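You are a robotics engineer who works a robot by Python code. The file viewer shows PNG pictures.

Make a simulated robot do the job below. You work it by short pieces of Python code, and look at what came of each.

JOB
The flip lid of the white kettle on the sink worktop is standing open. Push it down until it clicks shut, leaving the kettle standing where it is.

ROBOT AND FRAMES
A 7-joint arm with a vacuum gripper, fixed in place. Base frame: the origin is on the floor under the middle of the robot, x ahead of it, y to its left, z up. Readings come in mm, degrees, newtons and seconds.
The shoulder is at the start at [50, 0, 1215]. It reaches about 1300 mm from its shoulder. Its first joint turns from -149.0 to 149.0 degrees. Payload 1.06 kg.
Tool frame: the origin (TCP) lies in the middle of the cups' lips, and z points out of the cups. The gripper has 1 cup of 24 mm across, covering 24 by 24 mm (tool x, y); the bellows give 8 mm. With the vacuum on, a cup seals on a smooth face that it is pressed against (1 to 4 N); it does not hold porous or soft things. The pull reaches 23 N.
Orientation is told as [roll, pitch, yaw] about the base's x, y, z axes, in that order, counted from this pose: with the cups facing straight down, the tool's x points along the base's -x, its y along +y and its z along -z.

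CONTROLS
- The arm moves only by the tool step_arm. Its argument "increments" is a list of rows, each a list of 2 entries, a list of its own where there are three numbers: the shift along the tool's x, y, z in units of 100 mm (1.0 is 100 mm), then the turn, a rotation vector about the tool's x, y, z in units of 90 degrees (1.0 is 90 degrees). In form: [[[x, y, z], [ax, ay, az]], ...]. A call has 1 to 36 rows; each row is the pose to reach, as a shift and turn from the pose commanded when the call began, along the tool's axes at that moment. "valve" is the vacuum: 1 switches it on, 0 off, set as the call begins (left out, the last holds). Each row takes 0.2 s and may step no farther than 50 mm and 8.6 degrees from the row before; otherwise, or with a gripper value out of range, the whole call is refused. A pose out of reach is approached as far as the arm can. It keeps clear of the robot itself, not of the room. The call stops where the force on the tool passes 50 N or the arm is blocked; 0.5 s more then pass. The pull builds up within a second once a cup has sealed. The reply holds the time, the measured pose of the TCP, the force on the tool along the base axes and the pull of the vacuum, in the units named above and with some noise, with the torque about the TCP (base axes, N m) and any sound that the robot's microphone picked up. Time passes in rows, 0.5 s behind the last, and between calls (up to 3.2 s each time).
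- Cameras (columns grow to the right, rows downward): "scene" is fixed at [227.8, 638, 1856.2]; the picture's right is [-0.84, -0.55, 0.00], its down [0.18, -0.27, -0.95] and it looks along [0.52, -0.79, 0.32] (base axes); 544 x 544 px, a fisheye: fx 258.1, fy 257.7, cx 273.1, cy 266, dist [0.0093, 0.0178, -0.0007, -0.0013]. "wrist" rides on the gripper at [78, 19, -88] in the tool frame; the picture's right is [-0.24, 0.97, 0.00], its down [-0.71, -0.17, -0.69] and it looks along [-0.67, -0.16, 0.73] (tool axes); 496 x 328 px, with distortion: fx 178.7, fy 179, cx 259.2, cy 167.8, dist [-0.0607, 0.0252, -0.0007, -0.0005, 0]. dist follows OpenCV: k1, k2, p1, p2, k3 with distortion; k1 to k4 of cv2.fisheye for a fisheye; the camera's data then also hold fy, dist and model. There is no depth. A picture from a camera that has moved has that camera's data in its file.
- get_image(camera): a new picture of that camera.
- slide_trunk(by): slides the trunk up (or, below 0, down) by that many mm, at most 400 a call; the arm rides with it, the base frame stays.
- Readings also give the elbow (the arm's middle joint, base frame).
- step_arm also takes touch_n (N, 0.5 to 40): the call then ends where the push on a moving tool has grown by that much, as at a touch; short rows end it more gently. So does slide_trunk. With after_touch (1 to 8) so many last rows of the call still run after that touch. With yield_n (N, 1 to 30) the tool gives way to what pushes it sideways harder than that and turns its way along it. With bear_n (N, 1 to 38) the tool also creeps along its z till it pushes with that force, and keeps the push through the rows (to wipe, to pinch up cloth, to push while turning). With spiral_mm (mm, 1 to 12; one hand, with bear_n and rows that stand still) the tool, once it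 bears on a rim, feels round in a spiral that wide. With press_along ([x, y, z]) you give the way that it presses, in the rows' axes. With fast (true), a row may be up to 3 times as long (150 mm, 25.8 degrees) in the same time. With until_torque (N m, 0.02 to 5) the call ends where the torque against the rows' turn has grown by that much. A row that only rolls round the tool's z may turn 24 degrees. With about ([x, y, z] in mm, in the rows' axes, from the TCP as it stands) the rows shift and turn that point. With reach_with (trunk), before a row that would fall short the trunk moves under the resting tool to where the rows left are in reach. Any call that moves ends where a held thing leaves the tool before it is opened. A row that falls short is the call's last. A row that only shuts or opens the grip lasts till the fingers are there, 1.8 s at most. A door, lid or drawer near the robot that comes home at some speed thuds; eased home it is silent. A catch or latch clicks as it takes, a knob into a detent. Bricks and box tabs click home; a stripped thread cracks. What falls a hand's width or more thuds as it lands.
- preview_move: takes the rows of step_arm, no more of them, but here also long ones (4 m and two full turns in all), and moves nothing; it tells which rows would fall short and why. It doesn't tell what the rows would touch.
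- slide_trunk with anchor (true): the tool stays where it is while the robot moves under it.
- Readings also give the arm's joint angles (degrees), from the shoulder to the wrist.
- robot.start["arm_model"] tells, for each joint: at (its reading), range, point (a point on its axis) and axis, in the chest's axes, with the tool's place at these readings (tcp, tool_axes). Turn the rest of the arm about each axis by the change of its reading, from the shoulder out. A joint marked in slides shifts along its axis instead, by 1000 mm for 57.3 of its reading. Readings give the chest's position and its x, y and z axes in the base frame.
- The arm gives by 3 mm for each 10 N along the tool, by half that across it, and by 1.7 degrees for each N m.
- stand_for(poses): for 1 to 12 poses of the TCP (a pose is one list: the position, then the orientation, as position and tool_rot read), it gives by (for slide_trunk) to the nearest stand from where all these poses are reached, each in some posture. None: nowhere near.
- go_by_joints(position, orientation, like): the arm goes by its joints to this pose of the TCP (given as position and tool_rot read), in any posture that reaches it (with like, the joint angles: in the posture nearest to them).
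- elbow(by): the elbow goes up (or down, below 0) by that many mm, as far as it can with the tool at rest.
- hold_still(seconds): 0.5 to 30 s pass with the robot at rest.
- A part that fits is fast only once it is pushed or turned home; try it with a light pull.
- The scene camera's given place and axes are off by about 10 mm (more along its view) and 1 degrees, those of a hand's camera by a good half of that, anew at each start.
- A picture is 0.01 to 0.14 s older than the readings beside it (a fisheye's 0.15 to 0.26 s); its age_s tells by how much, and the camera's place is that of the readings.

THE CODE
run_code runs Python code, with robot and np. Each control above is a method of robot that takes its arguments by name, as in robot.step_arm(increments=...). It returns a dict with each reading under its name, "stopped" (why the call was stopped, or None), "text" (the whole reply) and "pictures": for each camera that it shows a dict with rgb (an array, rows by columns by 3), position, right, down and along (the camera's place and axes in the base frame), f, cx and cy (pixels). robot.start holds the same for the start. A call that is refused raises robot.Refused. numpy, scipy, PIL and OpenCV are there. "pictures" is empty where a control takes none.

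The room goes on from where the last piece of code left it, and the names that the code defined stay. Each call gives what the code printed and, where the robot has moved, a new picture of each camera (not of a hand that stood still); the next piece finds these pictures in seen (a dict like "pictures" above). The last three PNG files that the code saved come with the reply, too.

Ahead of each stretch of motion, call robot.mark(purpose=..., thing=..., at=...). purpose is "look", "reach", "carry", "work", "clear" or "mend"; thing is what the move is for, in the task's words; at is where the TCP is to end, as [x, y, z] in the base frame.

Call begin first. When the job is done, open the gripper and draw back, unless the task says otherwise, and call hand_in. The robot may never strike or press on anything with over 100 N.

Request:
begin()

```text
The code runs in /workdir/runs/start0.
time: 0.0
position: [889.5, -306.1, 1351.4]
tool_rot: [0.0, 0.0, 0.1]
ft_force: [-0.2, 0.0, -1.1]
ft_torque: [-0.02, 0.01, -0.01]
pull: 0.1
joint angles: [20.0, 110.3, 15.0, 12.0, 0.0, -110.3, -20.0]
elbow: [802.3, -275.9, 1510.4]
trunk travel left (down, up): [-710.0, 0.0]
chest position: [-0.4, 0.0, 1214.2]
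chest axes: [[1.0, 0.0, 0.0], [0.0, 1.0, 0.0], [0.0, 0.0, 1.0]]
at 0 s; pictures: scene, wrist
```

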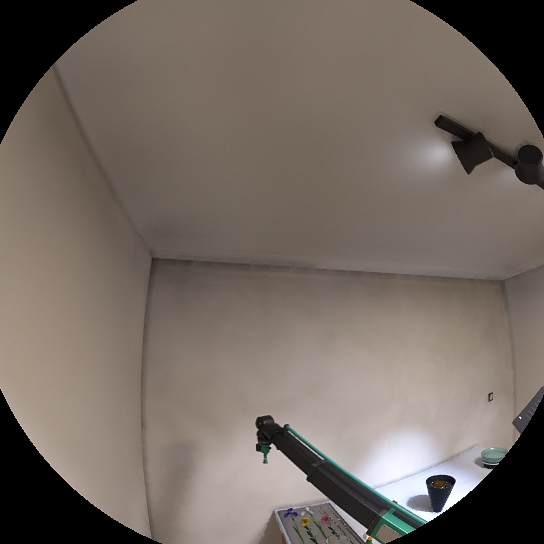

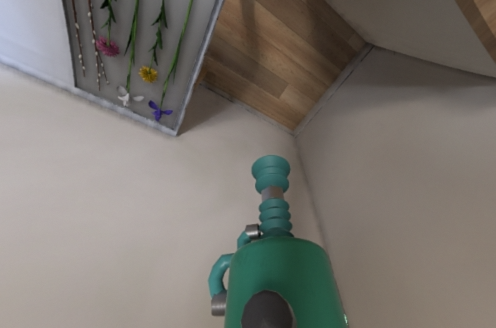

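```python
import pprint
s=robot.start
for k,v in s.items():
    if k!='pictures': print(k, ':', v)
for c,p in s['pictures'].items():
    print(c,{k:v for k,v in p.items() if k!='rgb'})
from PIL import Image
for c,p in s['pictures'].items():
    im=Image.fromarray(p['rgb']); im.resize((im.width*2,im.height*2),Image.LANCZOS).save(c+'0.png')
```

```text
stopped : None
text : time: 0.0
position: [889.5, -306.1, 1351.4]
tool_rot: [0.0, 0.0, 0.1]
ft_force: [-0.2, 0.0, -1.1]
ft_torque: [-0.02, 0.01, -0.01]
pull: 0.1
joint angles: [20.0, 110.3, 15.0, 12.0, 0.0, -110.3, -20.0]
elbow: [802.3, -275.9, 1510.4]
trunk travel left (down, up): [-710.0, 0.0]
chest position: [-0.4, 0.0, 1214.2]
chest axes: [[1.0, 0.0, 0.0], [0.0, 1.0, 0.0], [0.0, 0.0, 1.0]]
time : 0.0
position : [889.5, -306.1, 1351.4]
tool_rot : [0.0, 0.0, 0.1]
ft_force : [-0.2, 0.0, -1.1]
ft_torque : [-0.02, 0.01, -0.01]
pull : 0.1
joint angles : [20.0, 110.3, 15.0, 12.0, 0.0, -110.3, -20.0]
elbow : [802.3, -275.9, 1510.4]
trunk travel left (down, up) : [-710.0, 0.0]
chest position : [-0.4, 0.0, 1214.2]
chest axes : [[1.0, 0.0, 0.0], [0.0, 1.0, 0.0], [0.0, 0.0, 1.0]]
arm_model : {'at': [20.03, 110.27, 15.01, 11.99, 0.0, -110.27, -20.02], 'range': [[-147.0, 147.0], [38.0, 138.0], [0.0, 18.0], [0.0, 18.0], [-164.0, 164.0], [-115.0, 115.0], [-172.0, 172.0]], 'point': [[50.0, 0.0, -129.9], [50.0, 0.0, 0.1], [598.2, -199.8, 215.6], [800.3, -273.5, 295.0], [800.3, -273.5, 295.0], [888.4, -305.6, 329.7], [888.4, -305.6, 264.7]], 'axis': [[0.0, 0.0, -1.0], [-0.3425, -0.9395, 0.0], [0.8813, -0.3213, 0.3465], [0.8813, -0.3213, 0.3465], [0.8813, -0.3213, 0.3465], [-0.3425, -0.9395, 0.0], [0.0, 0.0, -1.0]], 'slides': [False, False, True, True, False, False, False], 'tcp': [888.4, -305.6, 136.7], 'tool_axes': [[-1.0, 0.0001, 0.0],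 [0.0001, 1.0, 0.0], [0.0, 0.0, -1.0]]}
scene {'position': array([ 227.8,  638. , 1856.2]), 'right': array([-0.8375, -0.5465,  0.    ]), 'down': array([ 0.1758, -0.2694, -0.9469]), 'along': array([ 0.5174, -0.793 ,  0.3217]), 'f': 258.1, 'cx': 273.1, 'cy': 266.0, 'fy': 257.7, 'dist': array([ 0.0093,  0.0178, -0.0007, -0.0013]), 'model': 'fisheye', 'age_s': 0.239}
wrist {'position': array([ 809.9, -285.4, 1439.5]), 'right': array([2.353e-01, 9.719e-01, 2.000e-04]), 'down': array([ 0.708 , -0.1715,  0.6851]), 'along': array([ 0.6659, -0.1611, -0.7284]), 'f': 178.7, 'cx': 259.2, 'cy': 167.8, 'fy': 179.0, 'dist': array([-0.0607,  0.0252, -0.0007, -0.0005,  0.    ]), 'model': 'radial', 'age_s': 0.041}
at 0 s; pictures: scene0.png, wrist0.png
```

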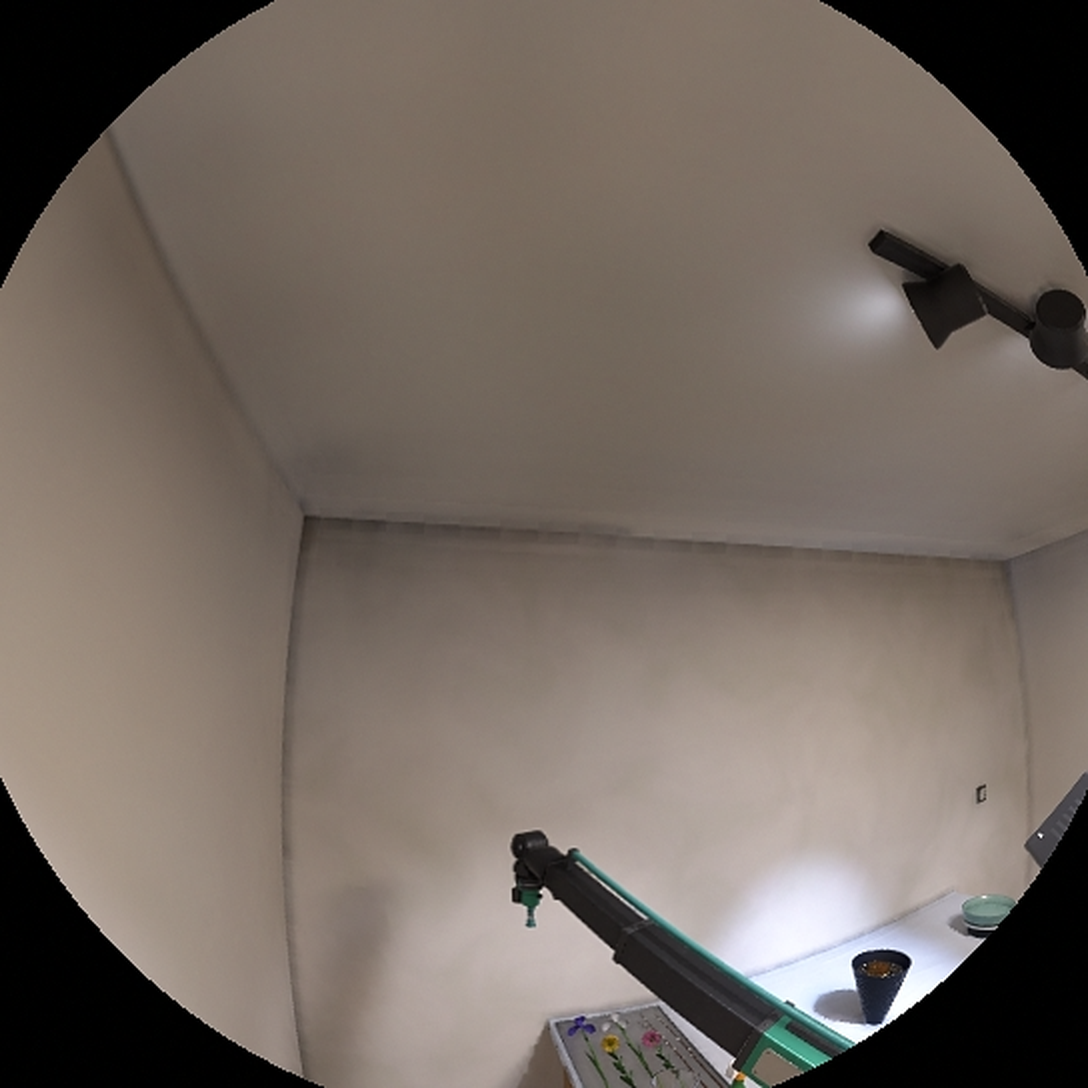

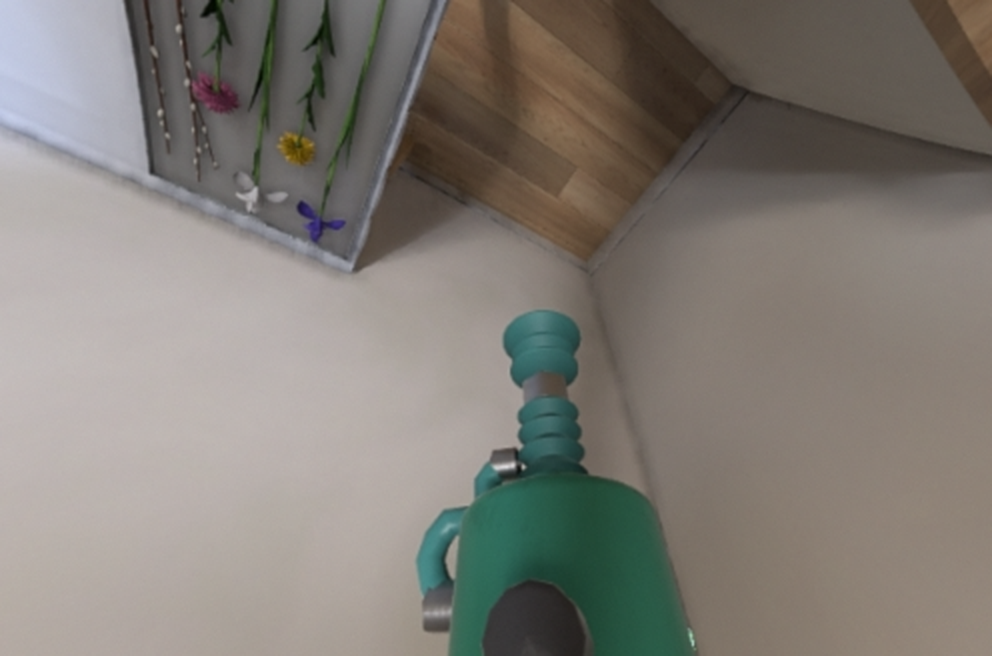

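```python
import cv2
from scipy.spatial.transform import Rotation as Rot
def ray(p,u,v):
    K=np.array([[p['f'],0,p['cx']],[0,p.get('fy',p['f']),p['cy']],[0,0,1.]])
    pt=np.array([[[u,v]]],float)
    if p['model']=='fisheye':
        n=cv2.fisheye.undistortPoints(pt,K,np.array(p['dist'],float))[0,0]
    else:
        n=cv2.undistortPointsIter(pt,K,np.array(p['dist'],float),None,None,(3,200,1e-9))[0,0]
    d=n[0]*np.array(p['right'])+n[1]*np.array(p['down'])+np.array(p['along'])
    return np.array(p['position'],float),d/np.linalg.norm(d)
def onz(p,u,v,z):
    o,d=ray(p,u,v); return o+d*(z-o[2])/d[2]
def proj(p,X):
    X=np.atleast_2d(np.array(X,float))
    K=np.array([[p['f'],0,p['cx']],[0,p.get('fy',p['f']),p['cy']],[0,0,1.]])
    R=np.array([p['right'],p['down'],p['along']]); Xc=(X-p['position'])@R.T
    if p['model']=='fisheye':
        uv=cv2.fisheye.projectPoints(Xc.reshape(-1,1,3),np.zeros(3),np.zeros(3),K,np.array(p['dist'],float))[0]
    else:
        uv=cv2.projectPoints(Xc.reshape(-1,1,3),np.zeros(3),np.zeros(3),K,np.array(p['dist'],float))[0]
    return uv.reshape(-1,2)
W=s['pictures']['wrist'];S=s['pictures']['scene']
np.set_printoptions(precision=1,suppress=True)
for n,uv,z in [('floor corner',(294,131),0),('floor2',(367,44),0),('floor3',(201,83),0),('floor4',(326,0),0),('wood edge',(456,0),900),('wood edge2',(495,60),900),('tray corner',(177,135),900),('table',(0,62),900),('tray',(224,0),900),('shadow',(495,77),500)]:
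    print(n,onz(W,*uv,z))
for n,uv,z in [('tray corner',(274,510),900),('vase',(438,511),900),('bowl',(492,465),900),('table far',(477,445),900),('ceil corner',(152,258),2500),('ceil c2',(504,280),2500)]:
    print(n,onz(S,*uv,z))
print(proj(S,s['position']))
```

```text
floor corner [1746.2 -178.6    0. ]
floor2 [1172.1  386.8    0. ]
floor3 [1145.9 -829.8    0. ]
floor4 [882.  109.8   0. ]
wood edge [910.5 140.5 900. ]
wood edge2 [1068.8  300.9  900. ]
tray corner [1077.9 -652.5  900. ]
table [ 767.1 -983.7  900. ]
tray [ 783.4 -360.   900. ]
shadow [1346.7  787.3  500. ]
tray corner [ 986.2 -533.4  900. ]
vase [ 131.5 -775.3  900. ]
bowl [ -259.9 -1324.5   900. ]
table far [ -213.3 -1745.3   900. ]
ceil corner [1931.  -287.1 2500. ]
ceil c2 [-1006.3 -3126.7  2500. ]
[[264.4 458.7]]
at 0 s; pictures: none, as the robot has not moved
```

```python
R0=np.diag([-1.,1,-1])
def Rof(rpy): return Rot.from_euler('xyz',rpy,degrees=True).as_matrix()@R0
def rpyof(R): return Rot.from_matrix(R@R0).as_euler('xyz',degrees=True)
cmd={'p':np.array(s['position'],float),'R':Rof(s['tool_rot'])}
def torows(poses):
    rows=[]
    for p,R in poses:
        rows.append([(cmd['R'].T@(np.array(p)-cmd['p'])/100).tolist(),(Rot.from_matrix(cmd['R'].T@R).as_rotvec(degrees=True)/90).tolist()])
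    return rows
def line(p1,R1,step=40,astep=7,p0=None,Ra=None,ease=True):
    p0=cmd['p'] if p0 is None else np.array(p0,float); Ra=cmd['R'] if Ra is None else Ra
    p1=np.array(p1,float); rv=Rot.from_matrix(Ra.T@R1).as_rotvec()
    k=1.3 if ease else 1
    n=int(max(1,np.ceil(k*np.linalg.norm(p1-p0)/step),np.ceil(k*np.degrees(np.linalg.norm(rv))/astep)))
    out=[]
    for i in range(1,n+1):
        t=i/n
        if ease: t=0.5*t+0.5*(3*t*t-2*t**3)
        out.append((p0+(p1-p0)*t,Ra@Rot.from_rotvec(rv*t).as_matrix()))
    return out
def run(poses,**kw):
    r=robot.step_arm(increments=torows(poses),**kw)
    if r['stopped'] is None:
        cmd['p'],cmd['R']=np.array(poses[-1][0],float),poses[-1][1]
    else:
        cmd['p'],cmd['R']=np.array(r['position'],float),Rof(r['tool_rot'])
    print(r['text']); return r
P=line([660,60,1350],Rof([0,0,70]))
pv=robot.preview_move(increments=torows(P)); print(pv['text'])
```

```text
would fall short: row 2, 3, 4, 5, 6, 7, 8, 9, 10, 11, 12, 13, 14, 15 (row 2: the arm would meet the robot's body; short by 20.0 mm and 3.0 degrees; no clear posture reaches the last pose from here; it does with the tool turned by [-5.0, -14.0, 0.0] degrees about the base axes; with reach_with the robot looks for a place from which the rows are in reach)
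at 0 s; pictures: scene, wrist
```

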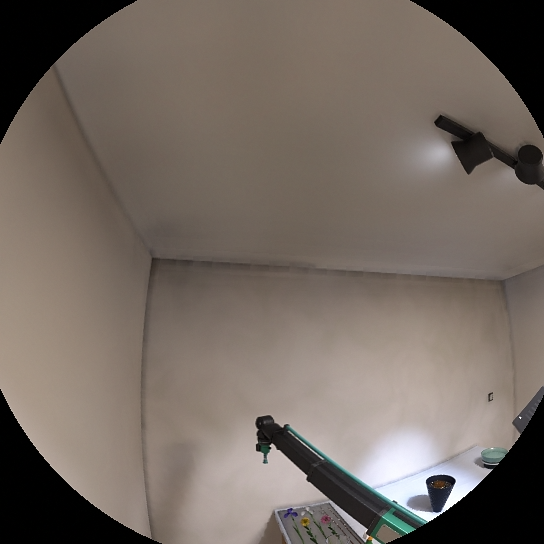

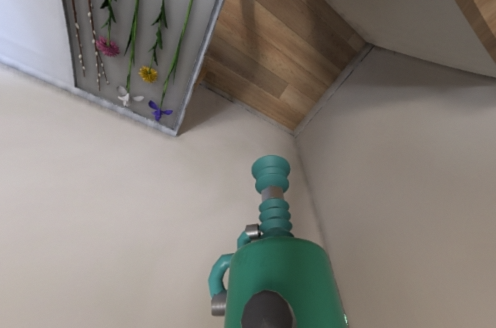

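```python
for p,r in [([720,60,1280],[0,0,70]),([700,60,1260],[0,0,70]),([700,60,1300],[-10,-3,70]),([680,80,1320],[-14,-3,70])]:
    P=line(p,Rof(r))
    print(p,r,Rof(r)[:,2]*100,proj(S,p),robot.preview_move(increments=torows(P))['text'])
```

```text
[720, 60, 1280] [0, 0, 70] [   0.    0. -100.] [[241.5 523.7]] every row is in reach
[700, 60, 1260] [0, 0, 70] [   0.    0. -100.] [[246.8 530.7]] every row is in reach
[700, 60, 1300] [-10, -3, 70] [ 18.1  -1.1 -98.3] [[246.5 521.2]] every row is in reach
[680, 80, 1320] [-14, -3, 70] [ 24.5  -3.5 -96.9] [[247.5 521.5]] every row is in reach
at 0 s; pictures: scene, wrist
```

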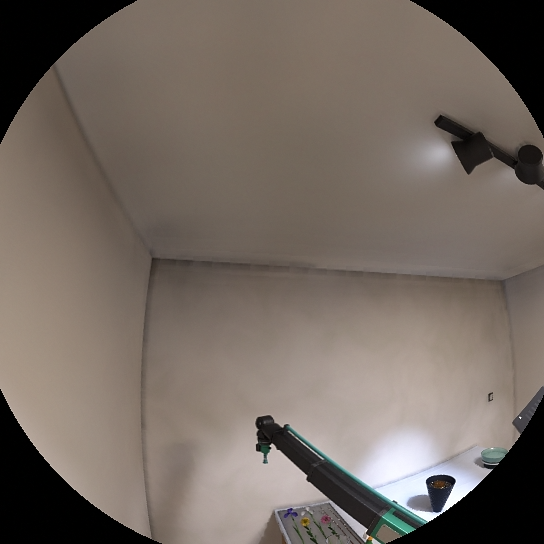

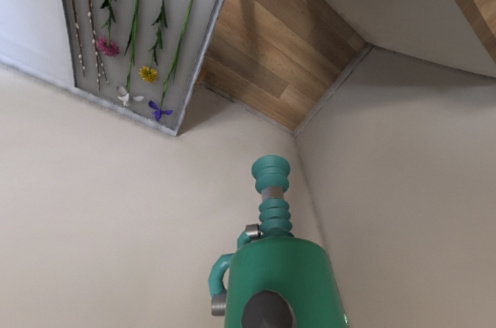

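```python
robot.mark(purpose="look",thing="white kettle on the sink worktop",at=[720,60,1280])
r=run(line([720,60,1280],Rof([0,0,80])))
```

```text
time: 3.5
position: [719.4, 59.1, 1280.5]
tool_rot: [0.1, 0.2, 80.0]
ft_force: [0.1, 0.6, 0.8]
ft_torque: [0.03, 0.0, -0.03]
pull: 0.1
joint angles: [-5.3, 111.0, 8.2, 5.5, -0.2, -111.1, -74.9]
elbow: [627.8, 51.8, 1437.2]
joints allow a turn about the tool's z of: [40.0, -90.0]
trunk travel left (down, up): [-710.0, 0.0]
chest position: [-0.4, 0.0, 1214.2]
chest axes: [[1.0, 0.0, 0.0], [0.0, 1.0, 0.0], [0.0, 0.0, 1.0]]
at 4 s; pictures: scene, wrist
```

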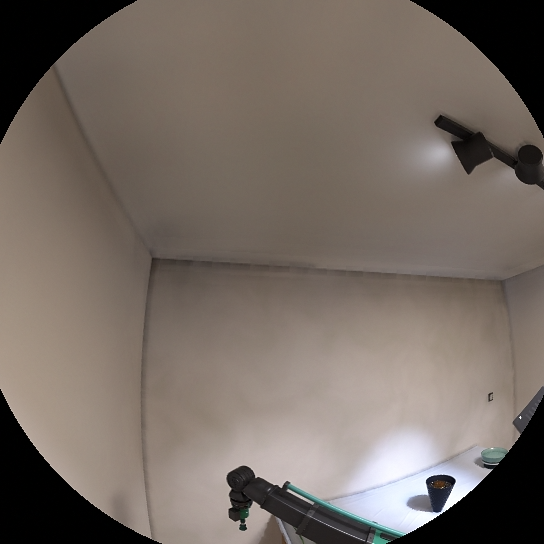

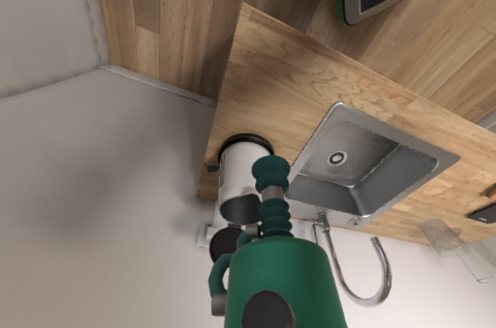

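```python
def grab(n=6):
    ps=[robot.get_image(camera='wrist')['pictures']['wrist'] for _ in range(n)]
    p=dict(ps[-1]); p['rgb']=np.mean([q['rgb'].astype(float) for q in ps],0).astype(np.uint8)
    for k in ['position','right','down','along']: p[k]=np.mean([q[k] for q in ps],0)
    return p
from PIL import ImageDraw
def crop(p,box,k,name,curves=None,gamma=0.7,grid=10):
    im=Image.fromarray((255*(p['rgb']/255.)**gamma).astype(np.uint8)).crop(box)
    im=im.resize((im.width*k,im.height*k),Image.BICUBIC); d=ImageDraw.Draw(im)
    f=lambda u,v:((u-box[0]+.5)*k,(v-box[1]+.5)*k)
    for u in range(-(-box[0]//grid)*grid,box[2],grid):
        x=f(u,0)[0]; d.line([(x,0),(x,8)],fill='yellow'); d.text((x+2,8),str(u),fill='yellow')
        for v in range(-(-box[1]//grid)*grid,box[3],grid):
            y=f(0,v)[1]; d.ellipse([x-1,y-1,x+1,y+1],fill='cyan')
    for v in range(-(-box[1]//grid)*grid,box[3],grid):
        y=f(0,v)[1]; d.line([(0,y),(8,y)],fill='yellow'); d.text((10,y-4),str(v),fill='yellow')
    for c in curves or []:
        uv=proj(p,c); d.line([f(*q) for q in uv],fill='red')
    im.save(name)
W1=grab()
print({k:v for k,v in W1.items() if k!='rgb'})
crop(W1,(185,120,305,275),7,'a.png')
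Image.fromarray(W1['rgb'][::-1,::-1]).resize((1488,984),Image.LANCZOS).save('b.png')
```

```text
{'position': array([ 685.8,  -12.1, 1368.3]), 'right': array([-0.9,  0.4,  0. ]), 'down': array([0.3, 0.7, 0.7]), 'along': array([ 0.3,  0.6, -0.7]), 'f': 178.7, 'cx': 259.2, 'cy': 167.8, 'fy': 179.0, 'dist': array([-0.1,  0. , -0. , -0. ,  0. ]), 'model': 'radial', 'age_s': 0.055}
at 4 s; pictures: a.png, b.png
```

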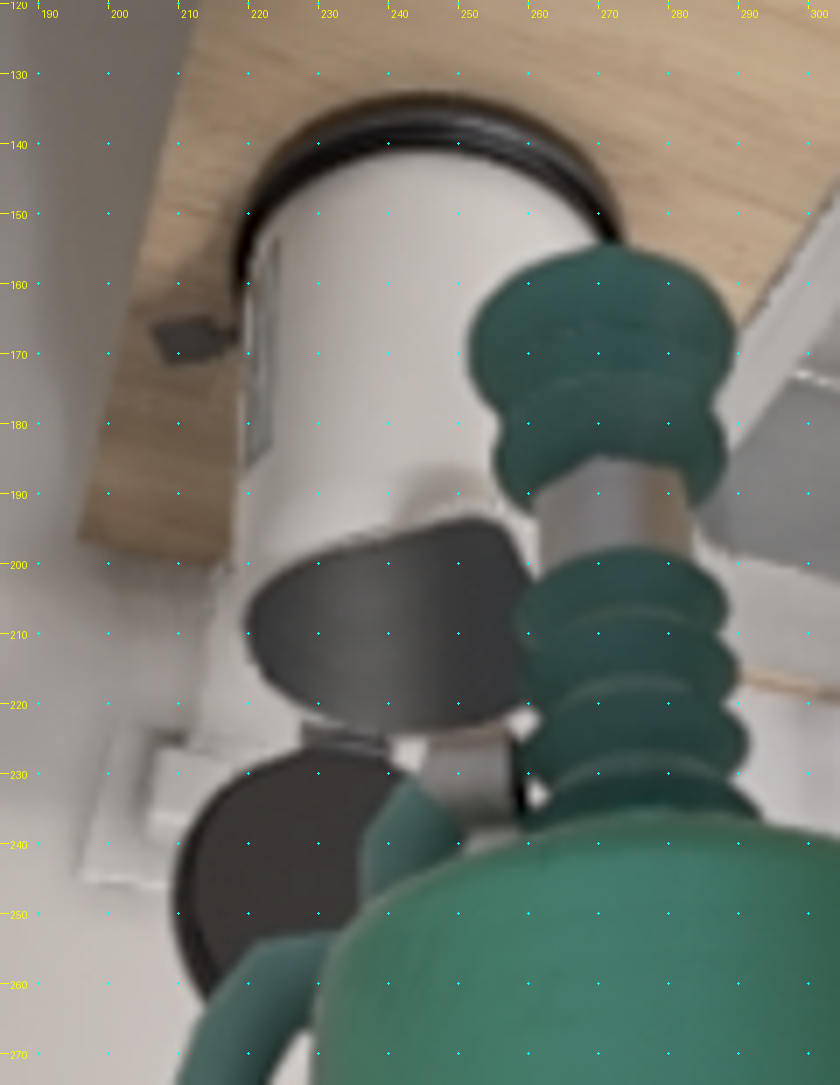

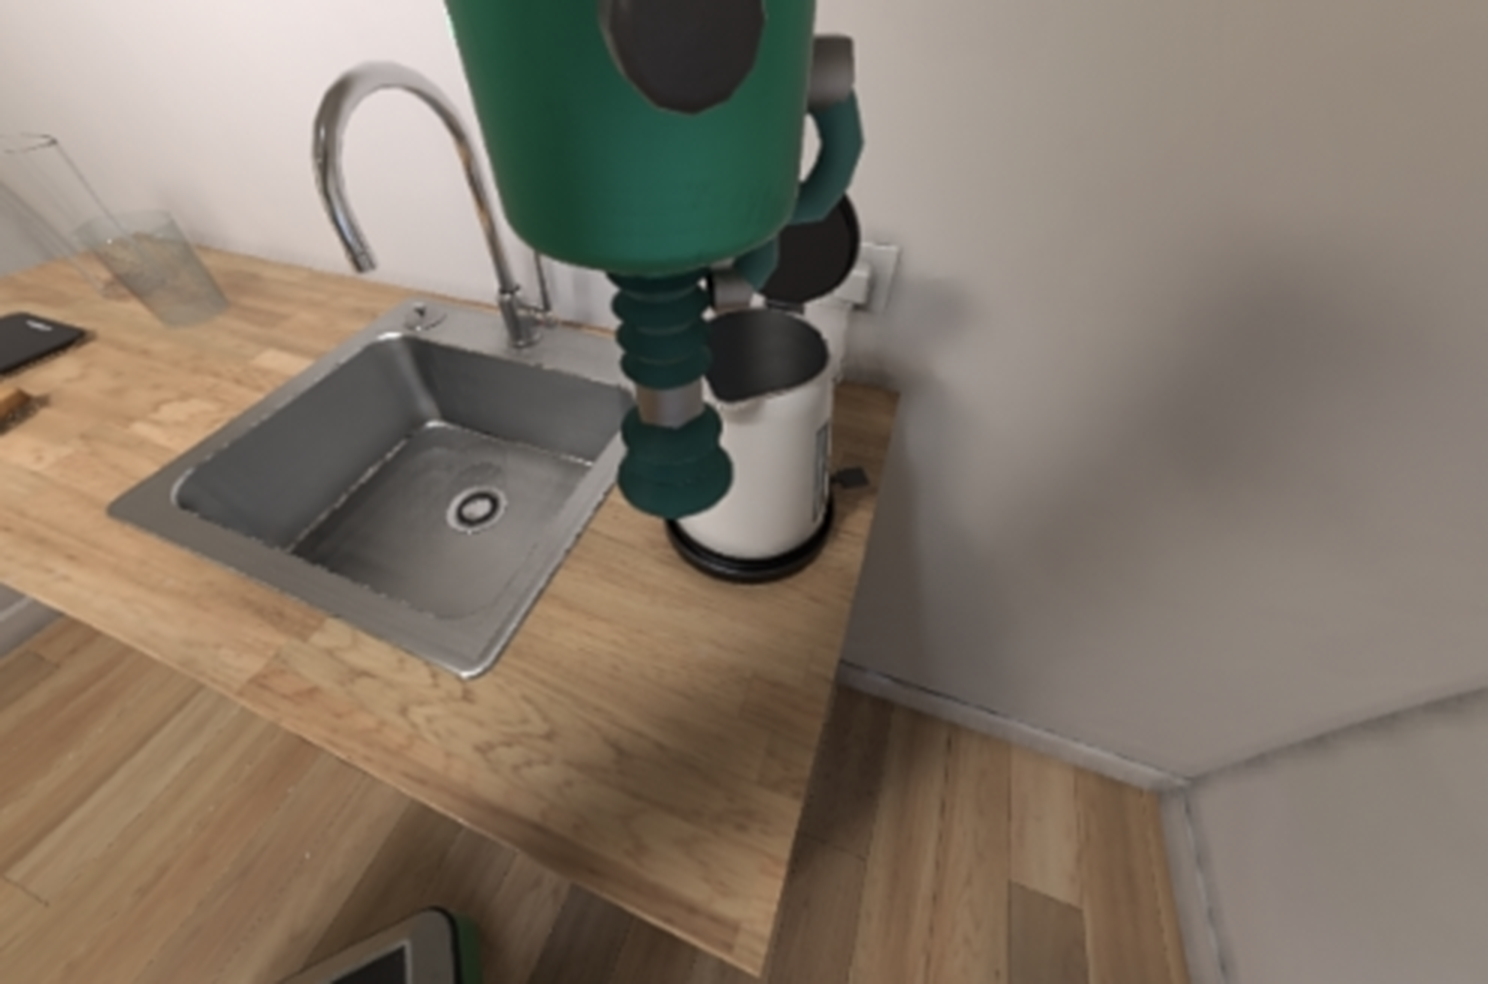

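```python
print('corner',onz(W1,100,67,0),onz(W1,105,68,0),onz(W1,216,100,0))
for z in [800,850,880,900,920,950]:
    print(z,'W1 edge',onz(W1,242,2,z),onz(W1,195.7,196.5,z),'W0',onz(W,456,0,z),onz(W,495,60,z), 'front',onz(W1,495,133,z))
def circfit(P):
    P=np.array(P)[:,:2]; A=np.c_[2*P,np.ones(len(P))]; b=(P**2).sum(1); x=np.linalg.lstsq(A,b,rcond=None)[0]
    r=np.sqrt(x[2]+x[0]**2+x[1]**2); return x[:2],r,np.std(np.linalg.norm(P-x[:2],axis=1))
base=[(218,156),(221,146.5),(230,137.5),(244,134),(258,137),(268,145),(273,154)]
rim=[(219.5,209),(222,203),(230,198.3),(222,215.5),(230,221.5),(242,224),(252,223.3),(259,221)]
for z in [860,900,940]: print('base',z,circfit([onz(W1,*q,z) for q in base]))
for z in [1040,1060,1080,1100,1120,1140]: print('rim',z,circfit([onz(W1,*q,z) for q in rim]),'spout',onz(W1,254,193.5,z),'hinge',onz(W1,234,224,z))
```

```text
corner [1832.8 -171.5    0. ] [1806.6 -153.2    0. ] [1214.5  363.9    0. ]
800 W1 edge [719.6 -34.4 800. ] [1278.3  529.8  800. ] W0 [929.1 219.4 800. ] [1116.8  409.6  800. ] front [  8.2 668.  800. ]
850 W1 edge [716.7 -32.4 850. ] [1226.1  482.1  850. ] W0 [919.8 179.9 850. ] [1092.8  355.3  850. ] front [ 67.9 608.2 850. ]
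880 W1 edge [714.9 -31.3 880. ] [1194.9  453.5  880. ] W0 [914.2 156.3 880. ] [1078.4  322.7  880. ] front [103.6 572.3 880. ]
900 W1 edge [713.7 -30.5 900. ] [1174.   434.5  900. ] W0 [910.5 140.5 900. ] [1068.8  300.9  900. ] front [127.5 548.4 900. ]
920 W1 edge [712.5 -29.7 920. ] [1153.2  415.4  920. ] W0 [906.8 124.7 920. ] [1059.2  279.2  920. ] front [151.3 524.4 920. ]
950 W1 edge [710.7 -28.5 950. ] [1121.9  386.8  950. ] W0 [901.2 101.  950. ] [1044.8  246.6  950. ] front [187.1 488.5 950. ]
base 860 (array([899.8, 356.9]), np.float64(100.72072793355436), np.float64(1.3013475297537278))
base 900 (array([883. , 327.9]), np.float64(92.79464271353035), np.float64(1.1989396973905107))
base 940 (array([866.2, 298.8]), np.float64(84.86855749351271), np.float64(1.0965318650272804))
rim 1040 (array([933.5, 428.8]), np.float64(78.88629390774899), np.float64(1.1019328726169806)) spout [ 862.2  357.  1040. ] hinge [1000.6  486.2 1040. ]
rim 1060 (array([918.5, 401.9]), np.float64(74.0805495332312), np.float64(1.034803242850466)) spout [ 851.5  334.5 1060. ] hinge [ 981.4  455.9 1060. ]
rim 1080 (array([903.4, 375.1]), np.float64(69.27480515870491), np.float64(0.9676736130839524)) spout [ 840.7  312.  1080. ] hinge [ 962.3  425.5 1080. ]
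rim 1100 (array([888.3, 348.2]), np.float64(64.46906078418588), np.float64(0.9005439833174574)) spout [ 830.   289.5 1100. ] hinge [ 943.1  395.2 1100. ]
rim 1120 (array([873.2, 321.4]), np.float64(59.66331640966286), np.float64(0.8334143535509768)) spout [ 819.2  267.  1120. ] hinge [ 923.9  364.8 1120. ]
rim 1140 (array([858.1, 294.5]), np.float64(54.85757203514817), np.float64(0.7662847237844898)) spout [ 808.5  244.5 1140. ] hinge [ 904.7  334.4 1140. ]
at 4 s; pictures: none, as the robot has not moved
```

```python
Rm=Rof(r['tool_rot']); 
camT={'pos':Rm.T@(W1['position']-np.array(r['position'])),**{k:Rm.T@W1[k] for k in ['right','down','along']}}
def vcam(p,R):
    q=dict(W1); q['position']=np.array(p)+R@camT['pos']
    for k in ['right','down','along']: q[k]=R@camT[k]
    return q
t=np.linspace(0,2*np.pi,60)
def kettle(c,zr,rr,az,ang,zb=890,rb=92):
    b=np.array([np.cos(np.radians(az)),np.sin(np.radians(az)),0]); h=np.array([-b[1],b[0],0]); Z=np.array([0,0,1.])
    C=np.array([c[0],c[1],zr]); H=C+b*rr; u=-b*np.cos(np.radians(ang))+Z*np.sin(np.radians(ang))
    cir=lambda C,a,b,r:C+r*(np.outer(np.cos(t),a)+np.outer(np.sin(t),b))
    return [cir(C,b,h,rr),cir(H+u*rr,u,h,rr),cir(np.array([c[0],c[1],zb]),b,h,rb)]
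K0=kettle((890,347),1098,65,43,95)
crop(W1,(150,100,350,328),4,'a.png',K0,grid=50)
ims=[]
for p,y in [([980,230,1280],150),([960,250,1280],150),([1010,290,1280],120),([1010,290,1280],155)]:
    q=vcam(p,Rof([0,0,y])); q['rgb']=W['rgb']; crop(q,(0,0,496,328),1,'/tmp/t.png',K0,grid=100); ims.append(np.array(Image.open('/tmp/t.png')))
    print(robot.preview_move(increments=torows(line(p,Rof([0,0,y]))))['text'])
Image.fromarray(np.vstack([np.hstack(ims[:2]),np.hstack(ims[2:])])).save('b.png')
# gripper profile
o=camT['pos']; qt=vcam([0,0,0],np.eye(3)); qt['rgb']=W['rgb']
crop(qt,(190,140,360,328),5,'c.png',[np.c_[rr*np.cos(t),rr*np.sin(t),z+0*t] for rr,z in [(12,0),(8,-40),(20,-60),(22,-70)]])
```

```text
every row is in reach
every row is in reach
every row is in reach
every row is in reach
at 4 s; pictures: scene, wrist, t.png, b.png, c.png
```

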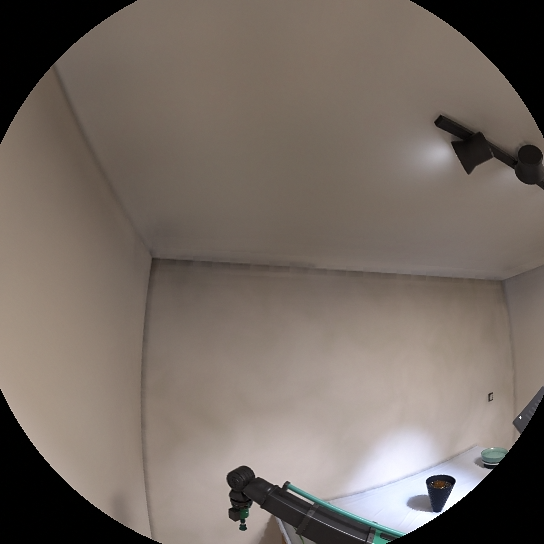

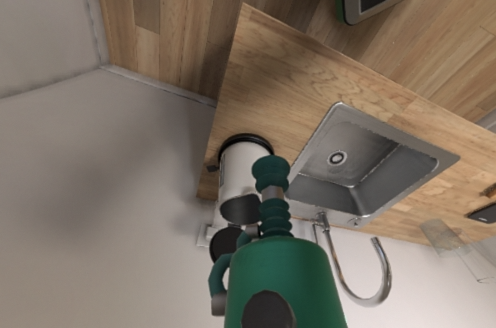

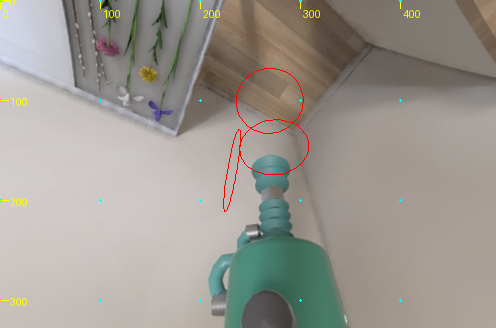

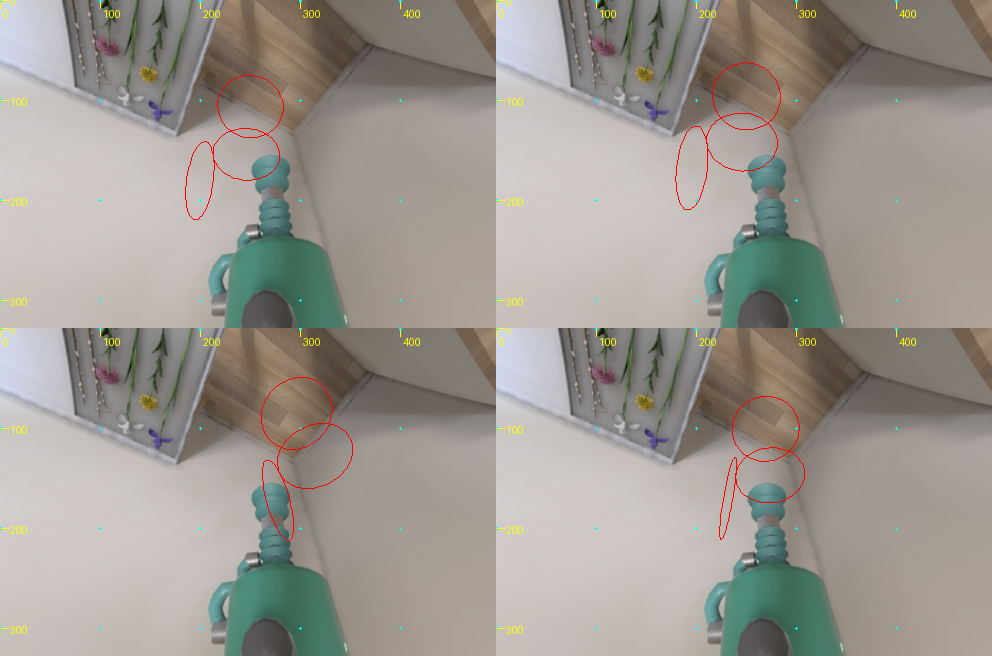

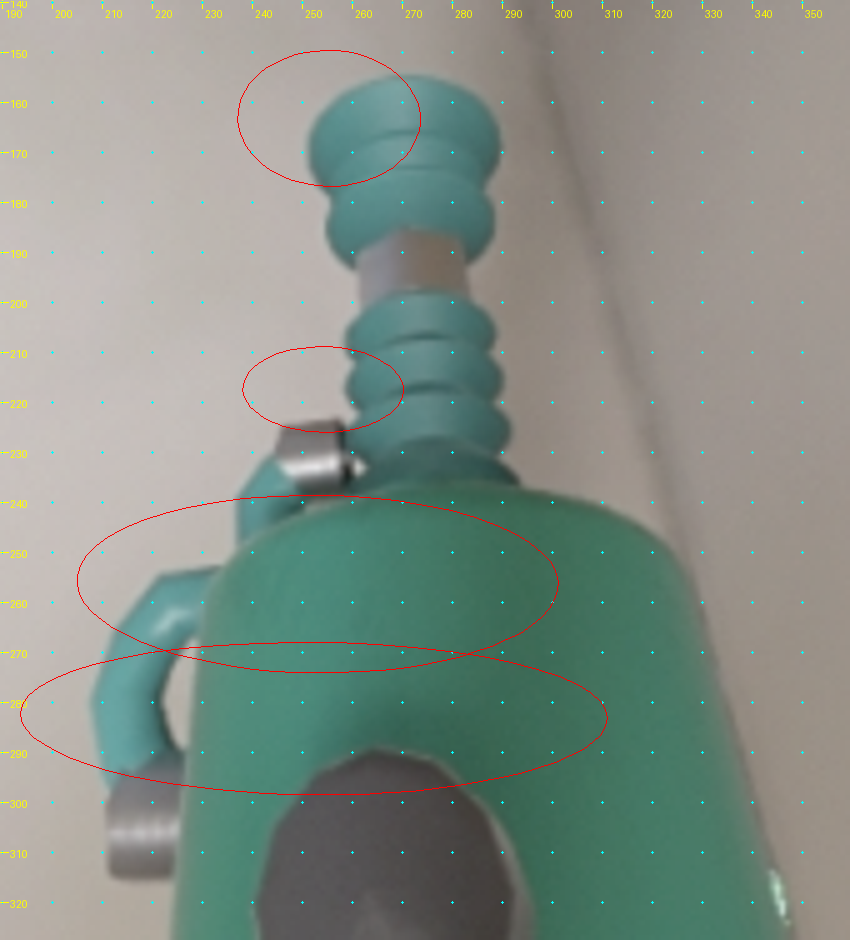

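```python
r1=r
robot.mark(purpose="reach",thing="flip lid of the white kettle",at=[975,270,1285])
r2=run(line([975,270,1285],Rof([0,0,148])))
W2=grab()
crop(W2,(130,40,330,240),5,'a.png')
print(camT['pos'],Rof(r2['tool_rot']).T@(W2['position']-np.array(r2['position'])))
```

```text
time: 6.6
position: [974.6, 269.4, 1286.8]
tool_rot: [0.2, 0.0, 147.9]
ft_force: [-0.3, -0.4, -0.4]
ft_torque: [-0.01, 0.0, 0.01]
pull: 0.0
joint angles: [-16.3, 105.3, 16.1, 13.6, 0.0, -105.4, -131.7]
elbow: [883.2, 242.8, 1451.6]
joints allow a turn about the tool's z of: [300.0, -40.0]
trunk travel left (down, up): [-710.0, 0.0]
chest position: [-0.4, 0.1, 1214.2]
chest axes: [[1.0, 0.0, 0.0], [0.0, 1.0, -0.0001], [0.0, 0.0001, 1.0]]
[ 76.3  20.9 -87.5] [ 77.   17.1 -85.7]
at 7 s; pictures: scene, wrist, a.png
```

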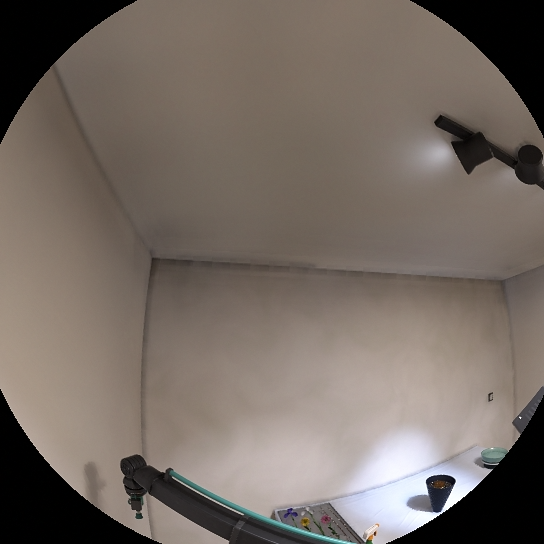

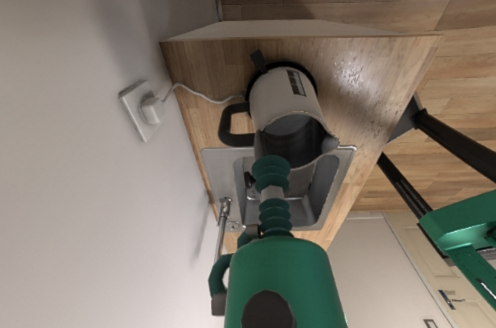

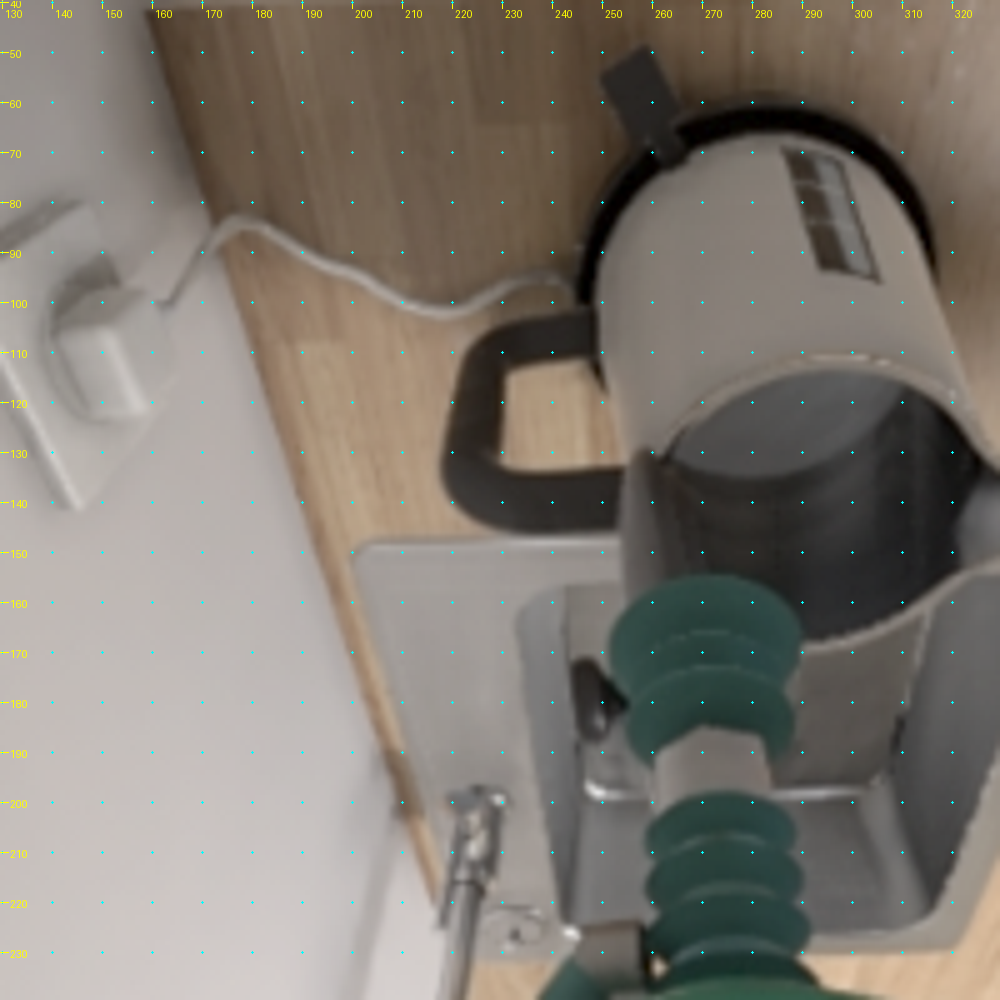

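```python
crop(W2,(210,95,350,215),8,'a.png')
crop(W2,(140,10,460,260),4,'b.png',grid=20)
crop(W1,(180,0,496,260),4,'c.png',grid=20)
```

```text
at 7 s; pictures: a.png, b.png, c.png
```

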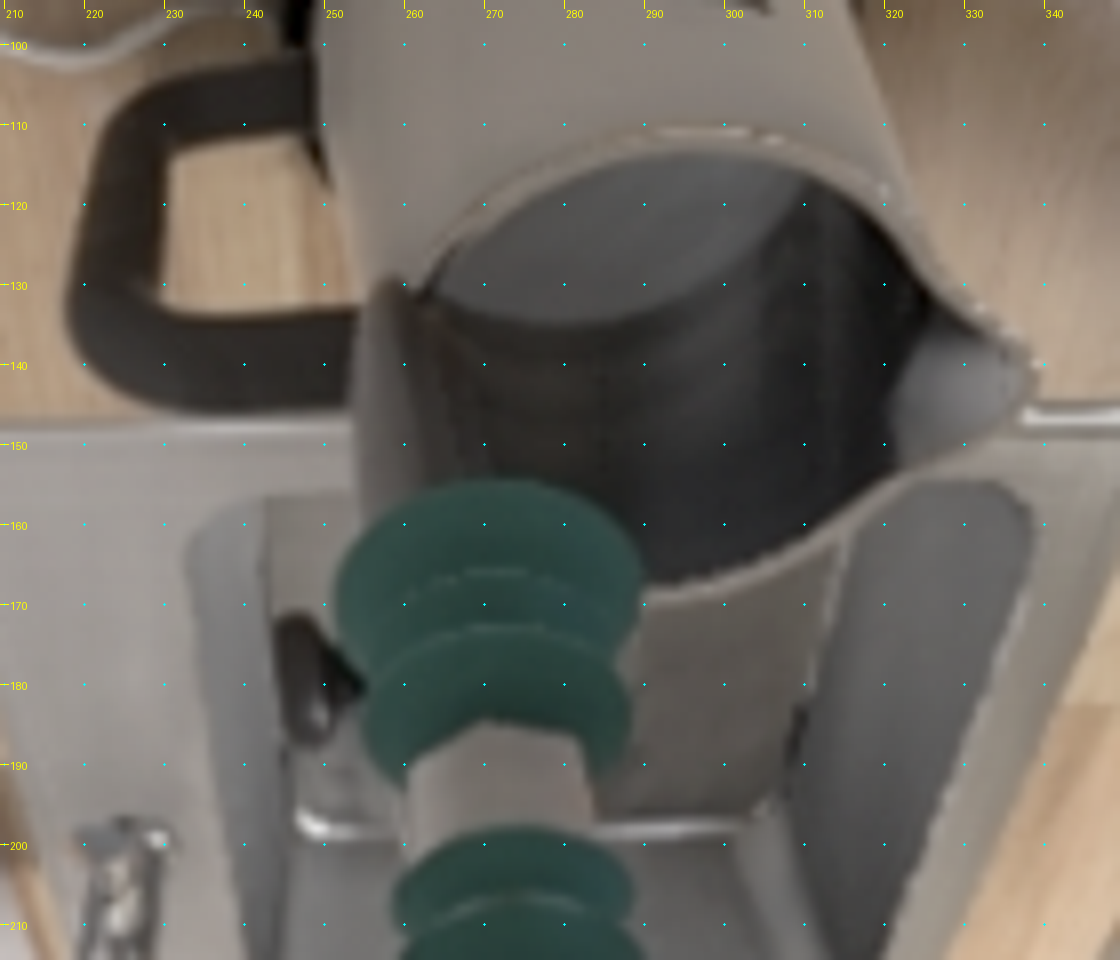

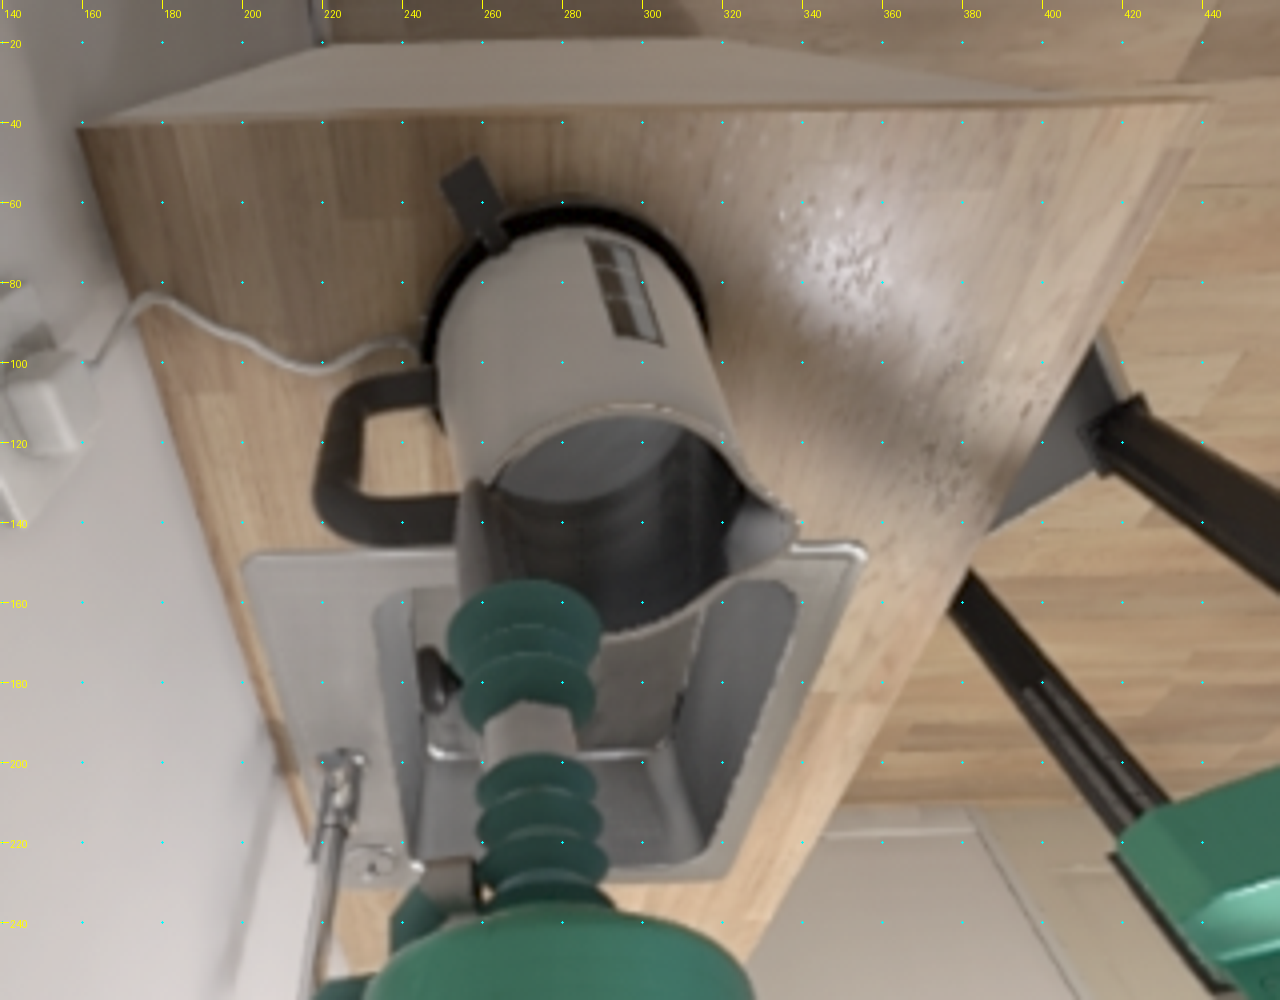

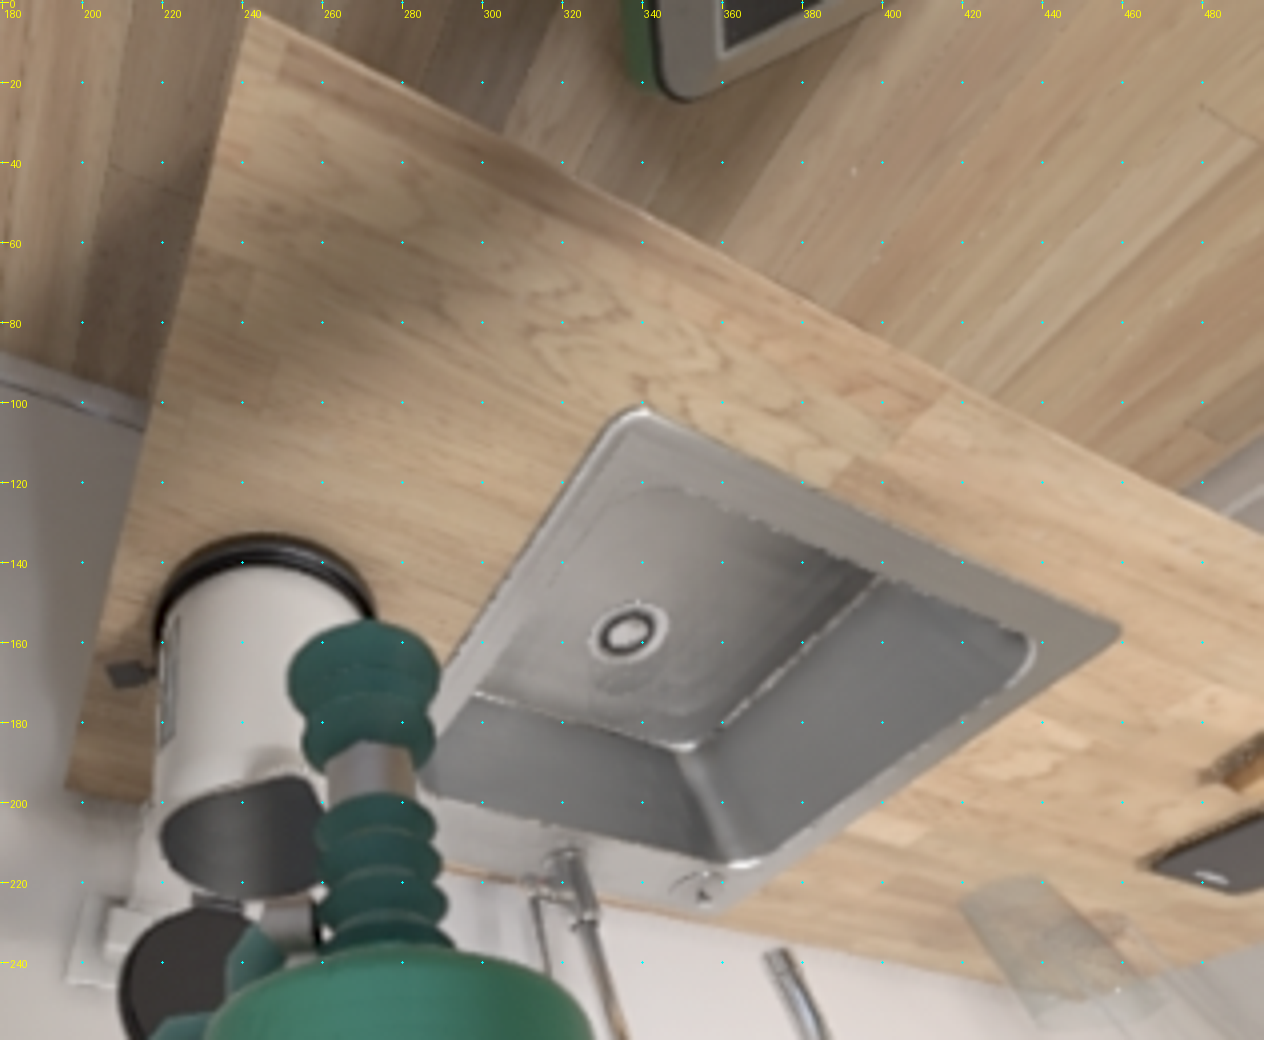

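```python
from scipy.optimize import least_squares
Rc0=np.array([camT['right'],camT['down'],camT['along']]).T
Rn=np.array([[-0.24,0.97,0],[-0.71,-0.17,-0.69],[-0.67,-0.16,0.73]]).T
# nominal mount from the mean of three readings
Ms=[Rof(rr['tool_rot']).T@np.array([w['right'],w['down'],w['along']]).T for rr,w in [(s,W),(r1,W1),(r2,W2)]]
Rc0=Rot.from_matrix(Ms).mean().as_matrix(); pc0=np.array([78,19,-88.])
def corr(p,x):
    Rc=np.array([p['right'],p['down'],p['along']]).T; Rt=Rc@Rc0.T
    q=dict(p); q['position']=p['position']+Rt@x[:3]; R2=Rc@Rot.from_rotvec(np.radians(x[3:6])).as_matrix()
    q['right'],q['down'],q['along']=R2.T; return q
TC=dict(W); TC['position']=pc0; TC['right'],TC['down'],TC['along']=Rc0.T
pairs={'front':((242,2),(443,34.5),1),'back':((195.7,196.5),(159,41.5),1),'sinkn':((338.5,100.5),(355.5,145.5),1.5),'sinkf':((460,157),(320,228.5),1.5),'plug':((355,223),(232.5,226),1),'hl':((350.5,186),(248,197.5),1.5),'hl2':((366,215.5),(243.5,226),1.5),'spout':((254,193),(339,141.5),1.5),'switch':((211,168),(256.5,56.5),1.2)}
def tri(obs):
    A=np.zeros((3,3));b=np.zeros(3)
    for p,uv in obs:
        o,d=ray(p,*uv); M=np.eye(3)-np.outer(d,d); A+=M;b+=M@o
    return np.linalg.solve(A,b)
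tt=np.linspace(0,2*np.pi,361)
def cir(C,a,b,r): return np.array(C)+r*(np.outer(np.cos(tt),a)+np.outer(np.sin(tt),b))
def cdist(p,curve,pts):
    uv=proj(p,curve).astype(np.float32).reshape(-1,1,2)
    uv=proj(p,curve); a=uv[:-1]; e=uv[1:]-a; out=[]
    for q in pts:
        w=np.array(q)-a; l=np.clip((w*e).sum(1)/((e*e).sum(1)+1e-12),0,1); dd=np.linalg.norm(w-e*l[:,None],axis=1); i=dd.argmin()
        out.append(dd[i]*np.sign(e[i,0]*w[i,1]-e[i,1]*w[i,0]))
    return np.array(out)
EX,EY,EZ=np.eye(3)
lip=[(251.2,169),(254,161.5),(260,156.7),(271,154.2),(281,156.5),(287,161.5),(289.7,168)]
def res(x):
    out=list(x[:3]/6)+list(x[3:6]/0.6)
    a,b,c=corr(W1,x),corr(W2,x),corr(TC,x)
    for n,(u1,u2,sg) in pairs.items():
        X=tri([(a,u1),(b,u2)]); out+=list((proj(a,X)[0]-u1)/sg)+list((proj(b,X)[0]-u2)/sg)
    out+=list(cdist(c,cir([0,0,0],EX,EY,x[6]),lip)/0.7)+[(x[6]-12)/0.3]
    return np.array(out)
f=least_squares(res,np.r_[0,-8,0,0,0,0,12.],diff_step=None); X=f.x; print(np.round(X,2).tolist(),f.cost)
A,B=corr(W1,X),corr(W2,X)
for n,(u1,u2,sg) in pairs.items():
    P=tri([(A,u1),(B,u2)]); print(n,P,proj(A,P)[0]-u1,proj(B,P)[0]-u2)
crop(corr(TC,X),(190,140,360,328),5,'c.png',[cir([0,0,z],EX,EY,rr) for rr,z in [(12,0),(8,-40),(20,-60),(22,-70)]])
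```

```text
[-0.17, -8.43, 4.9, 0.54, 0.53, 0.42, 12.12] 4.820798289313996
front [714.2 -32.3 900.3] [0.6 0.5] [ 0.6 -0.8]
back [1144.7  402.8  916.6] [-0.1 -0.1] [0.  0.3]
sinkn [569.5 239.1 902.6] [-0.5 -0.4] [-0.1  0.6]
sinkf [199.1 611.2 908.4] [0.2 0.1] [-0.  -0.1]
plug [569.9 875.2 926.4] [-0.1 -0.2] [-0.   0.2]
hl [521.2 824.4 751.3] [0.3 0.4] [ 0.  -0.4]
hl2 [511.6 862.3 908.9] [-0.1 -0.1] [-0.   0.1]
spout [ 817.7  247.9 1123.4] [-0.8 -0.7] [-0.3  1.4]
switch [980.7 277.  947. ] [-0.2 -0.1] [-0.1  0.3]
at 7 s; pictures: c.png
```

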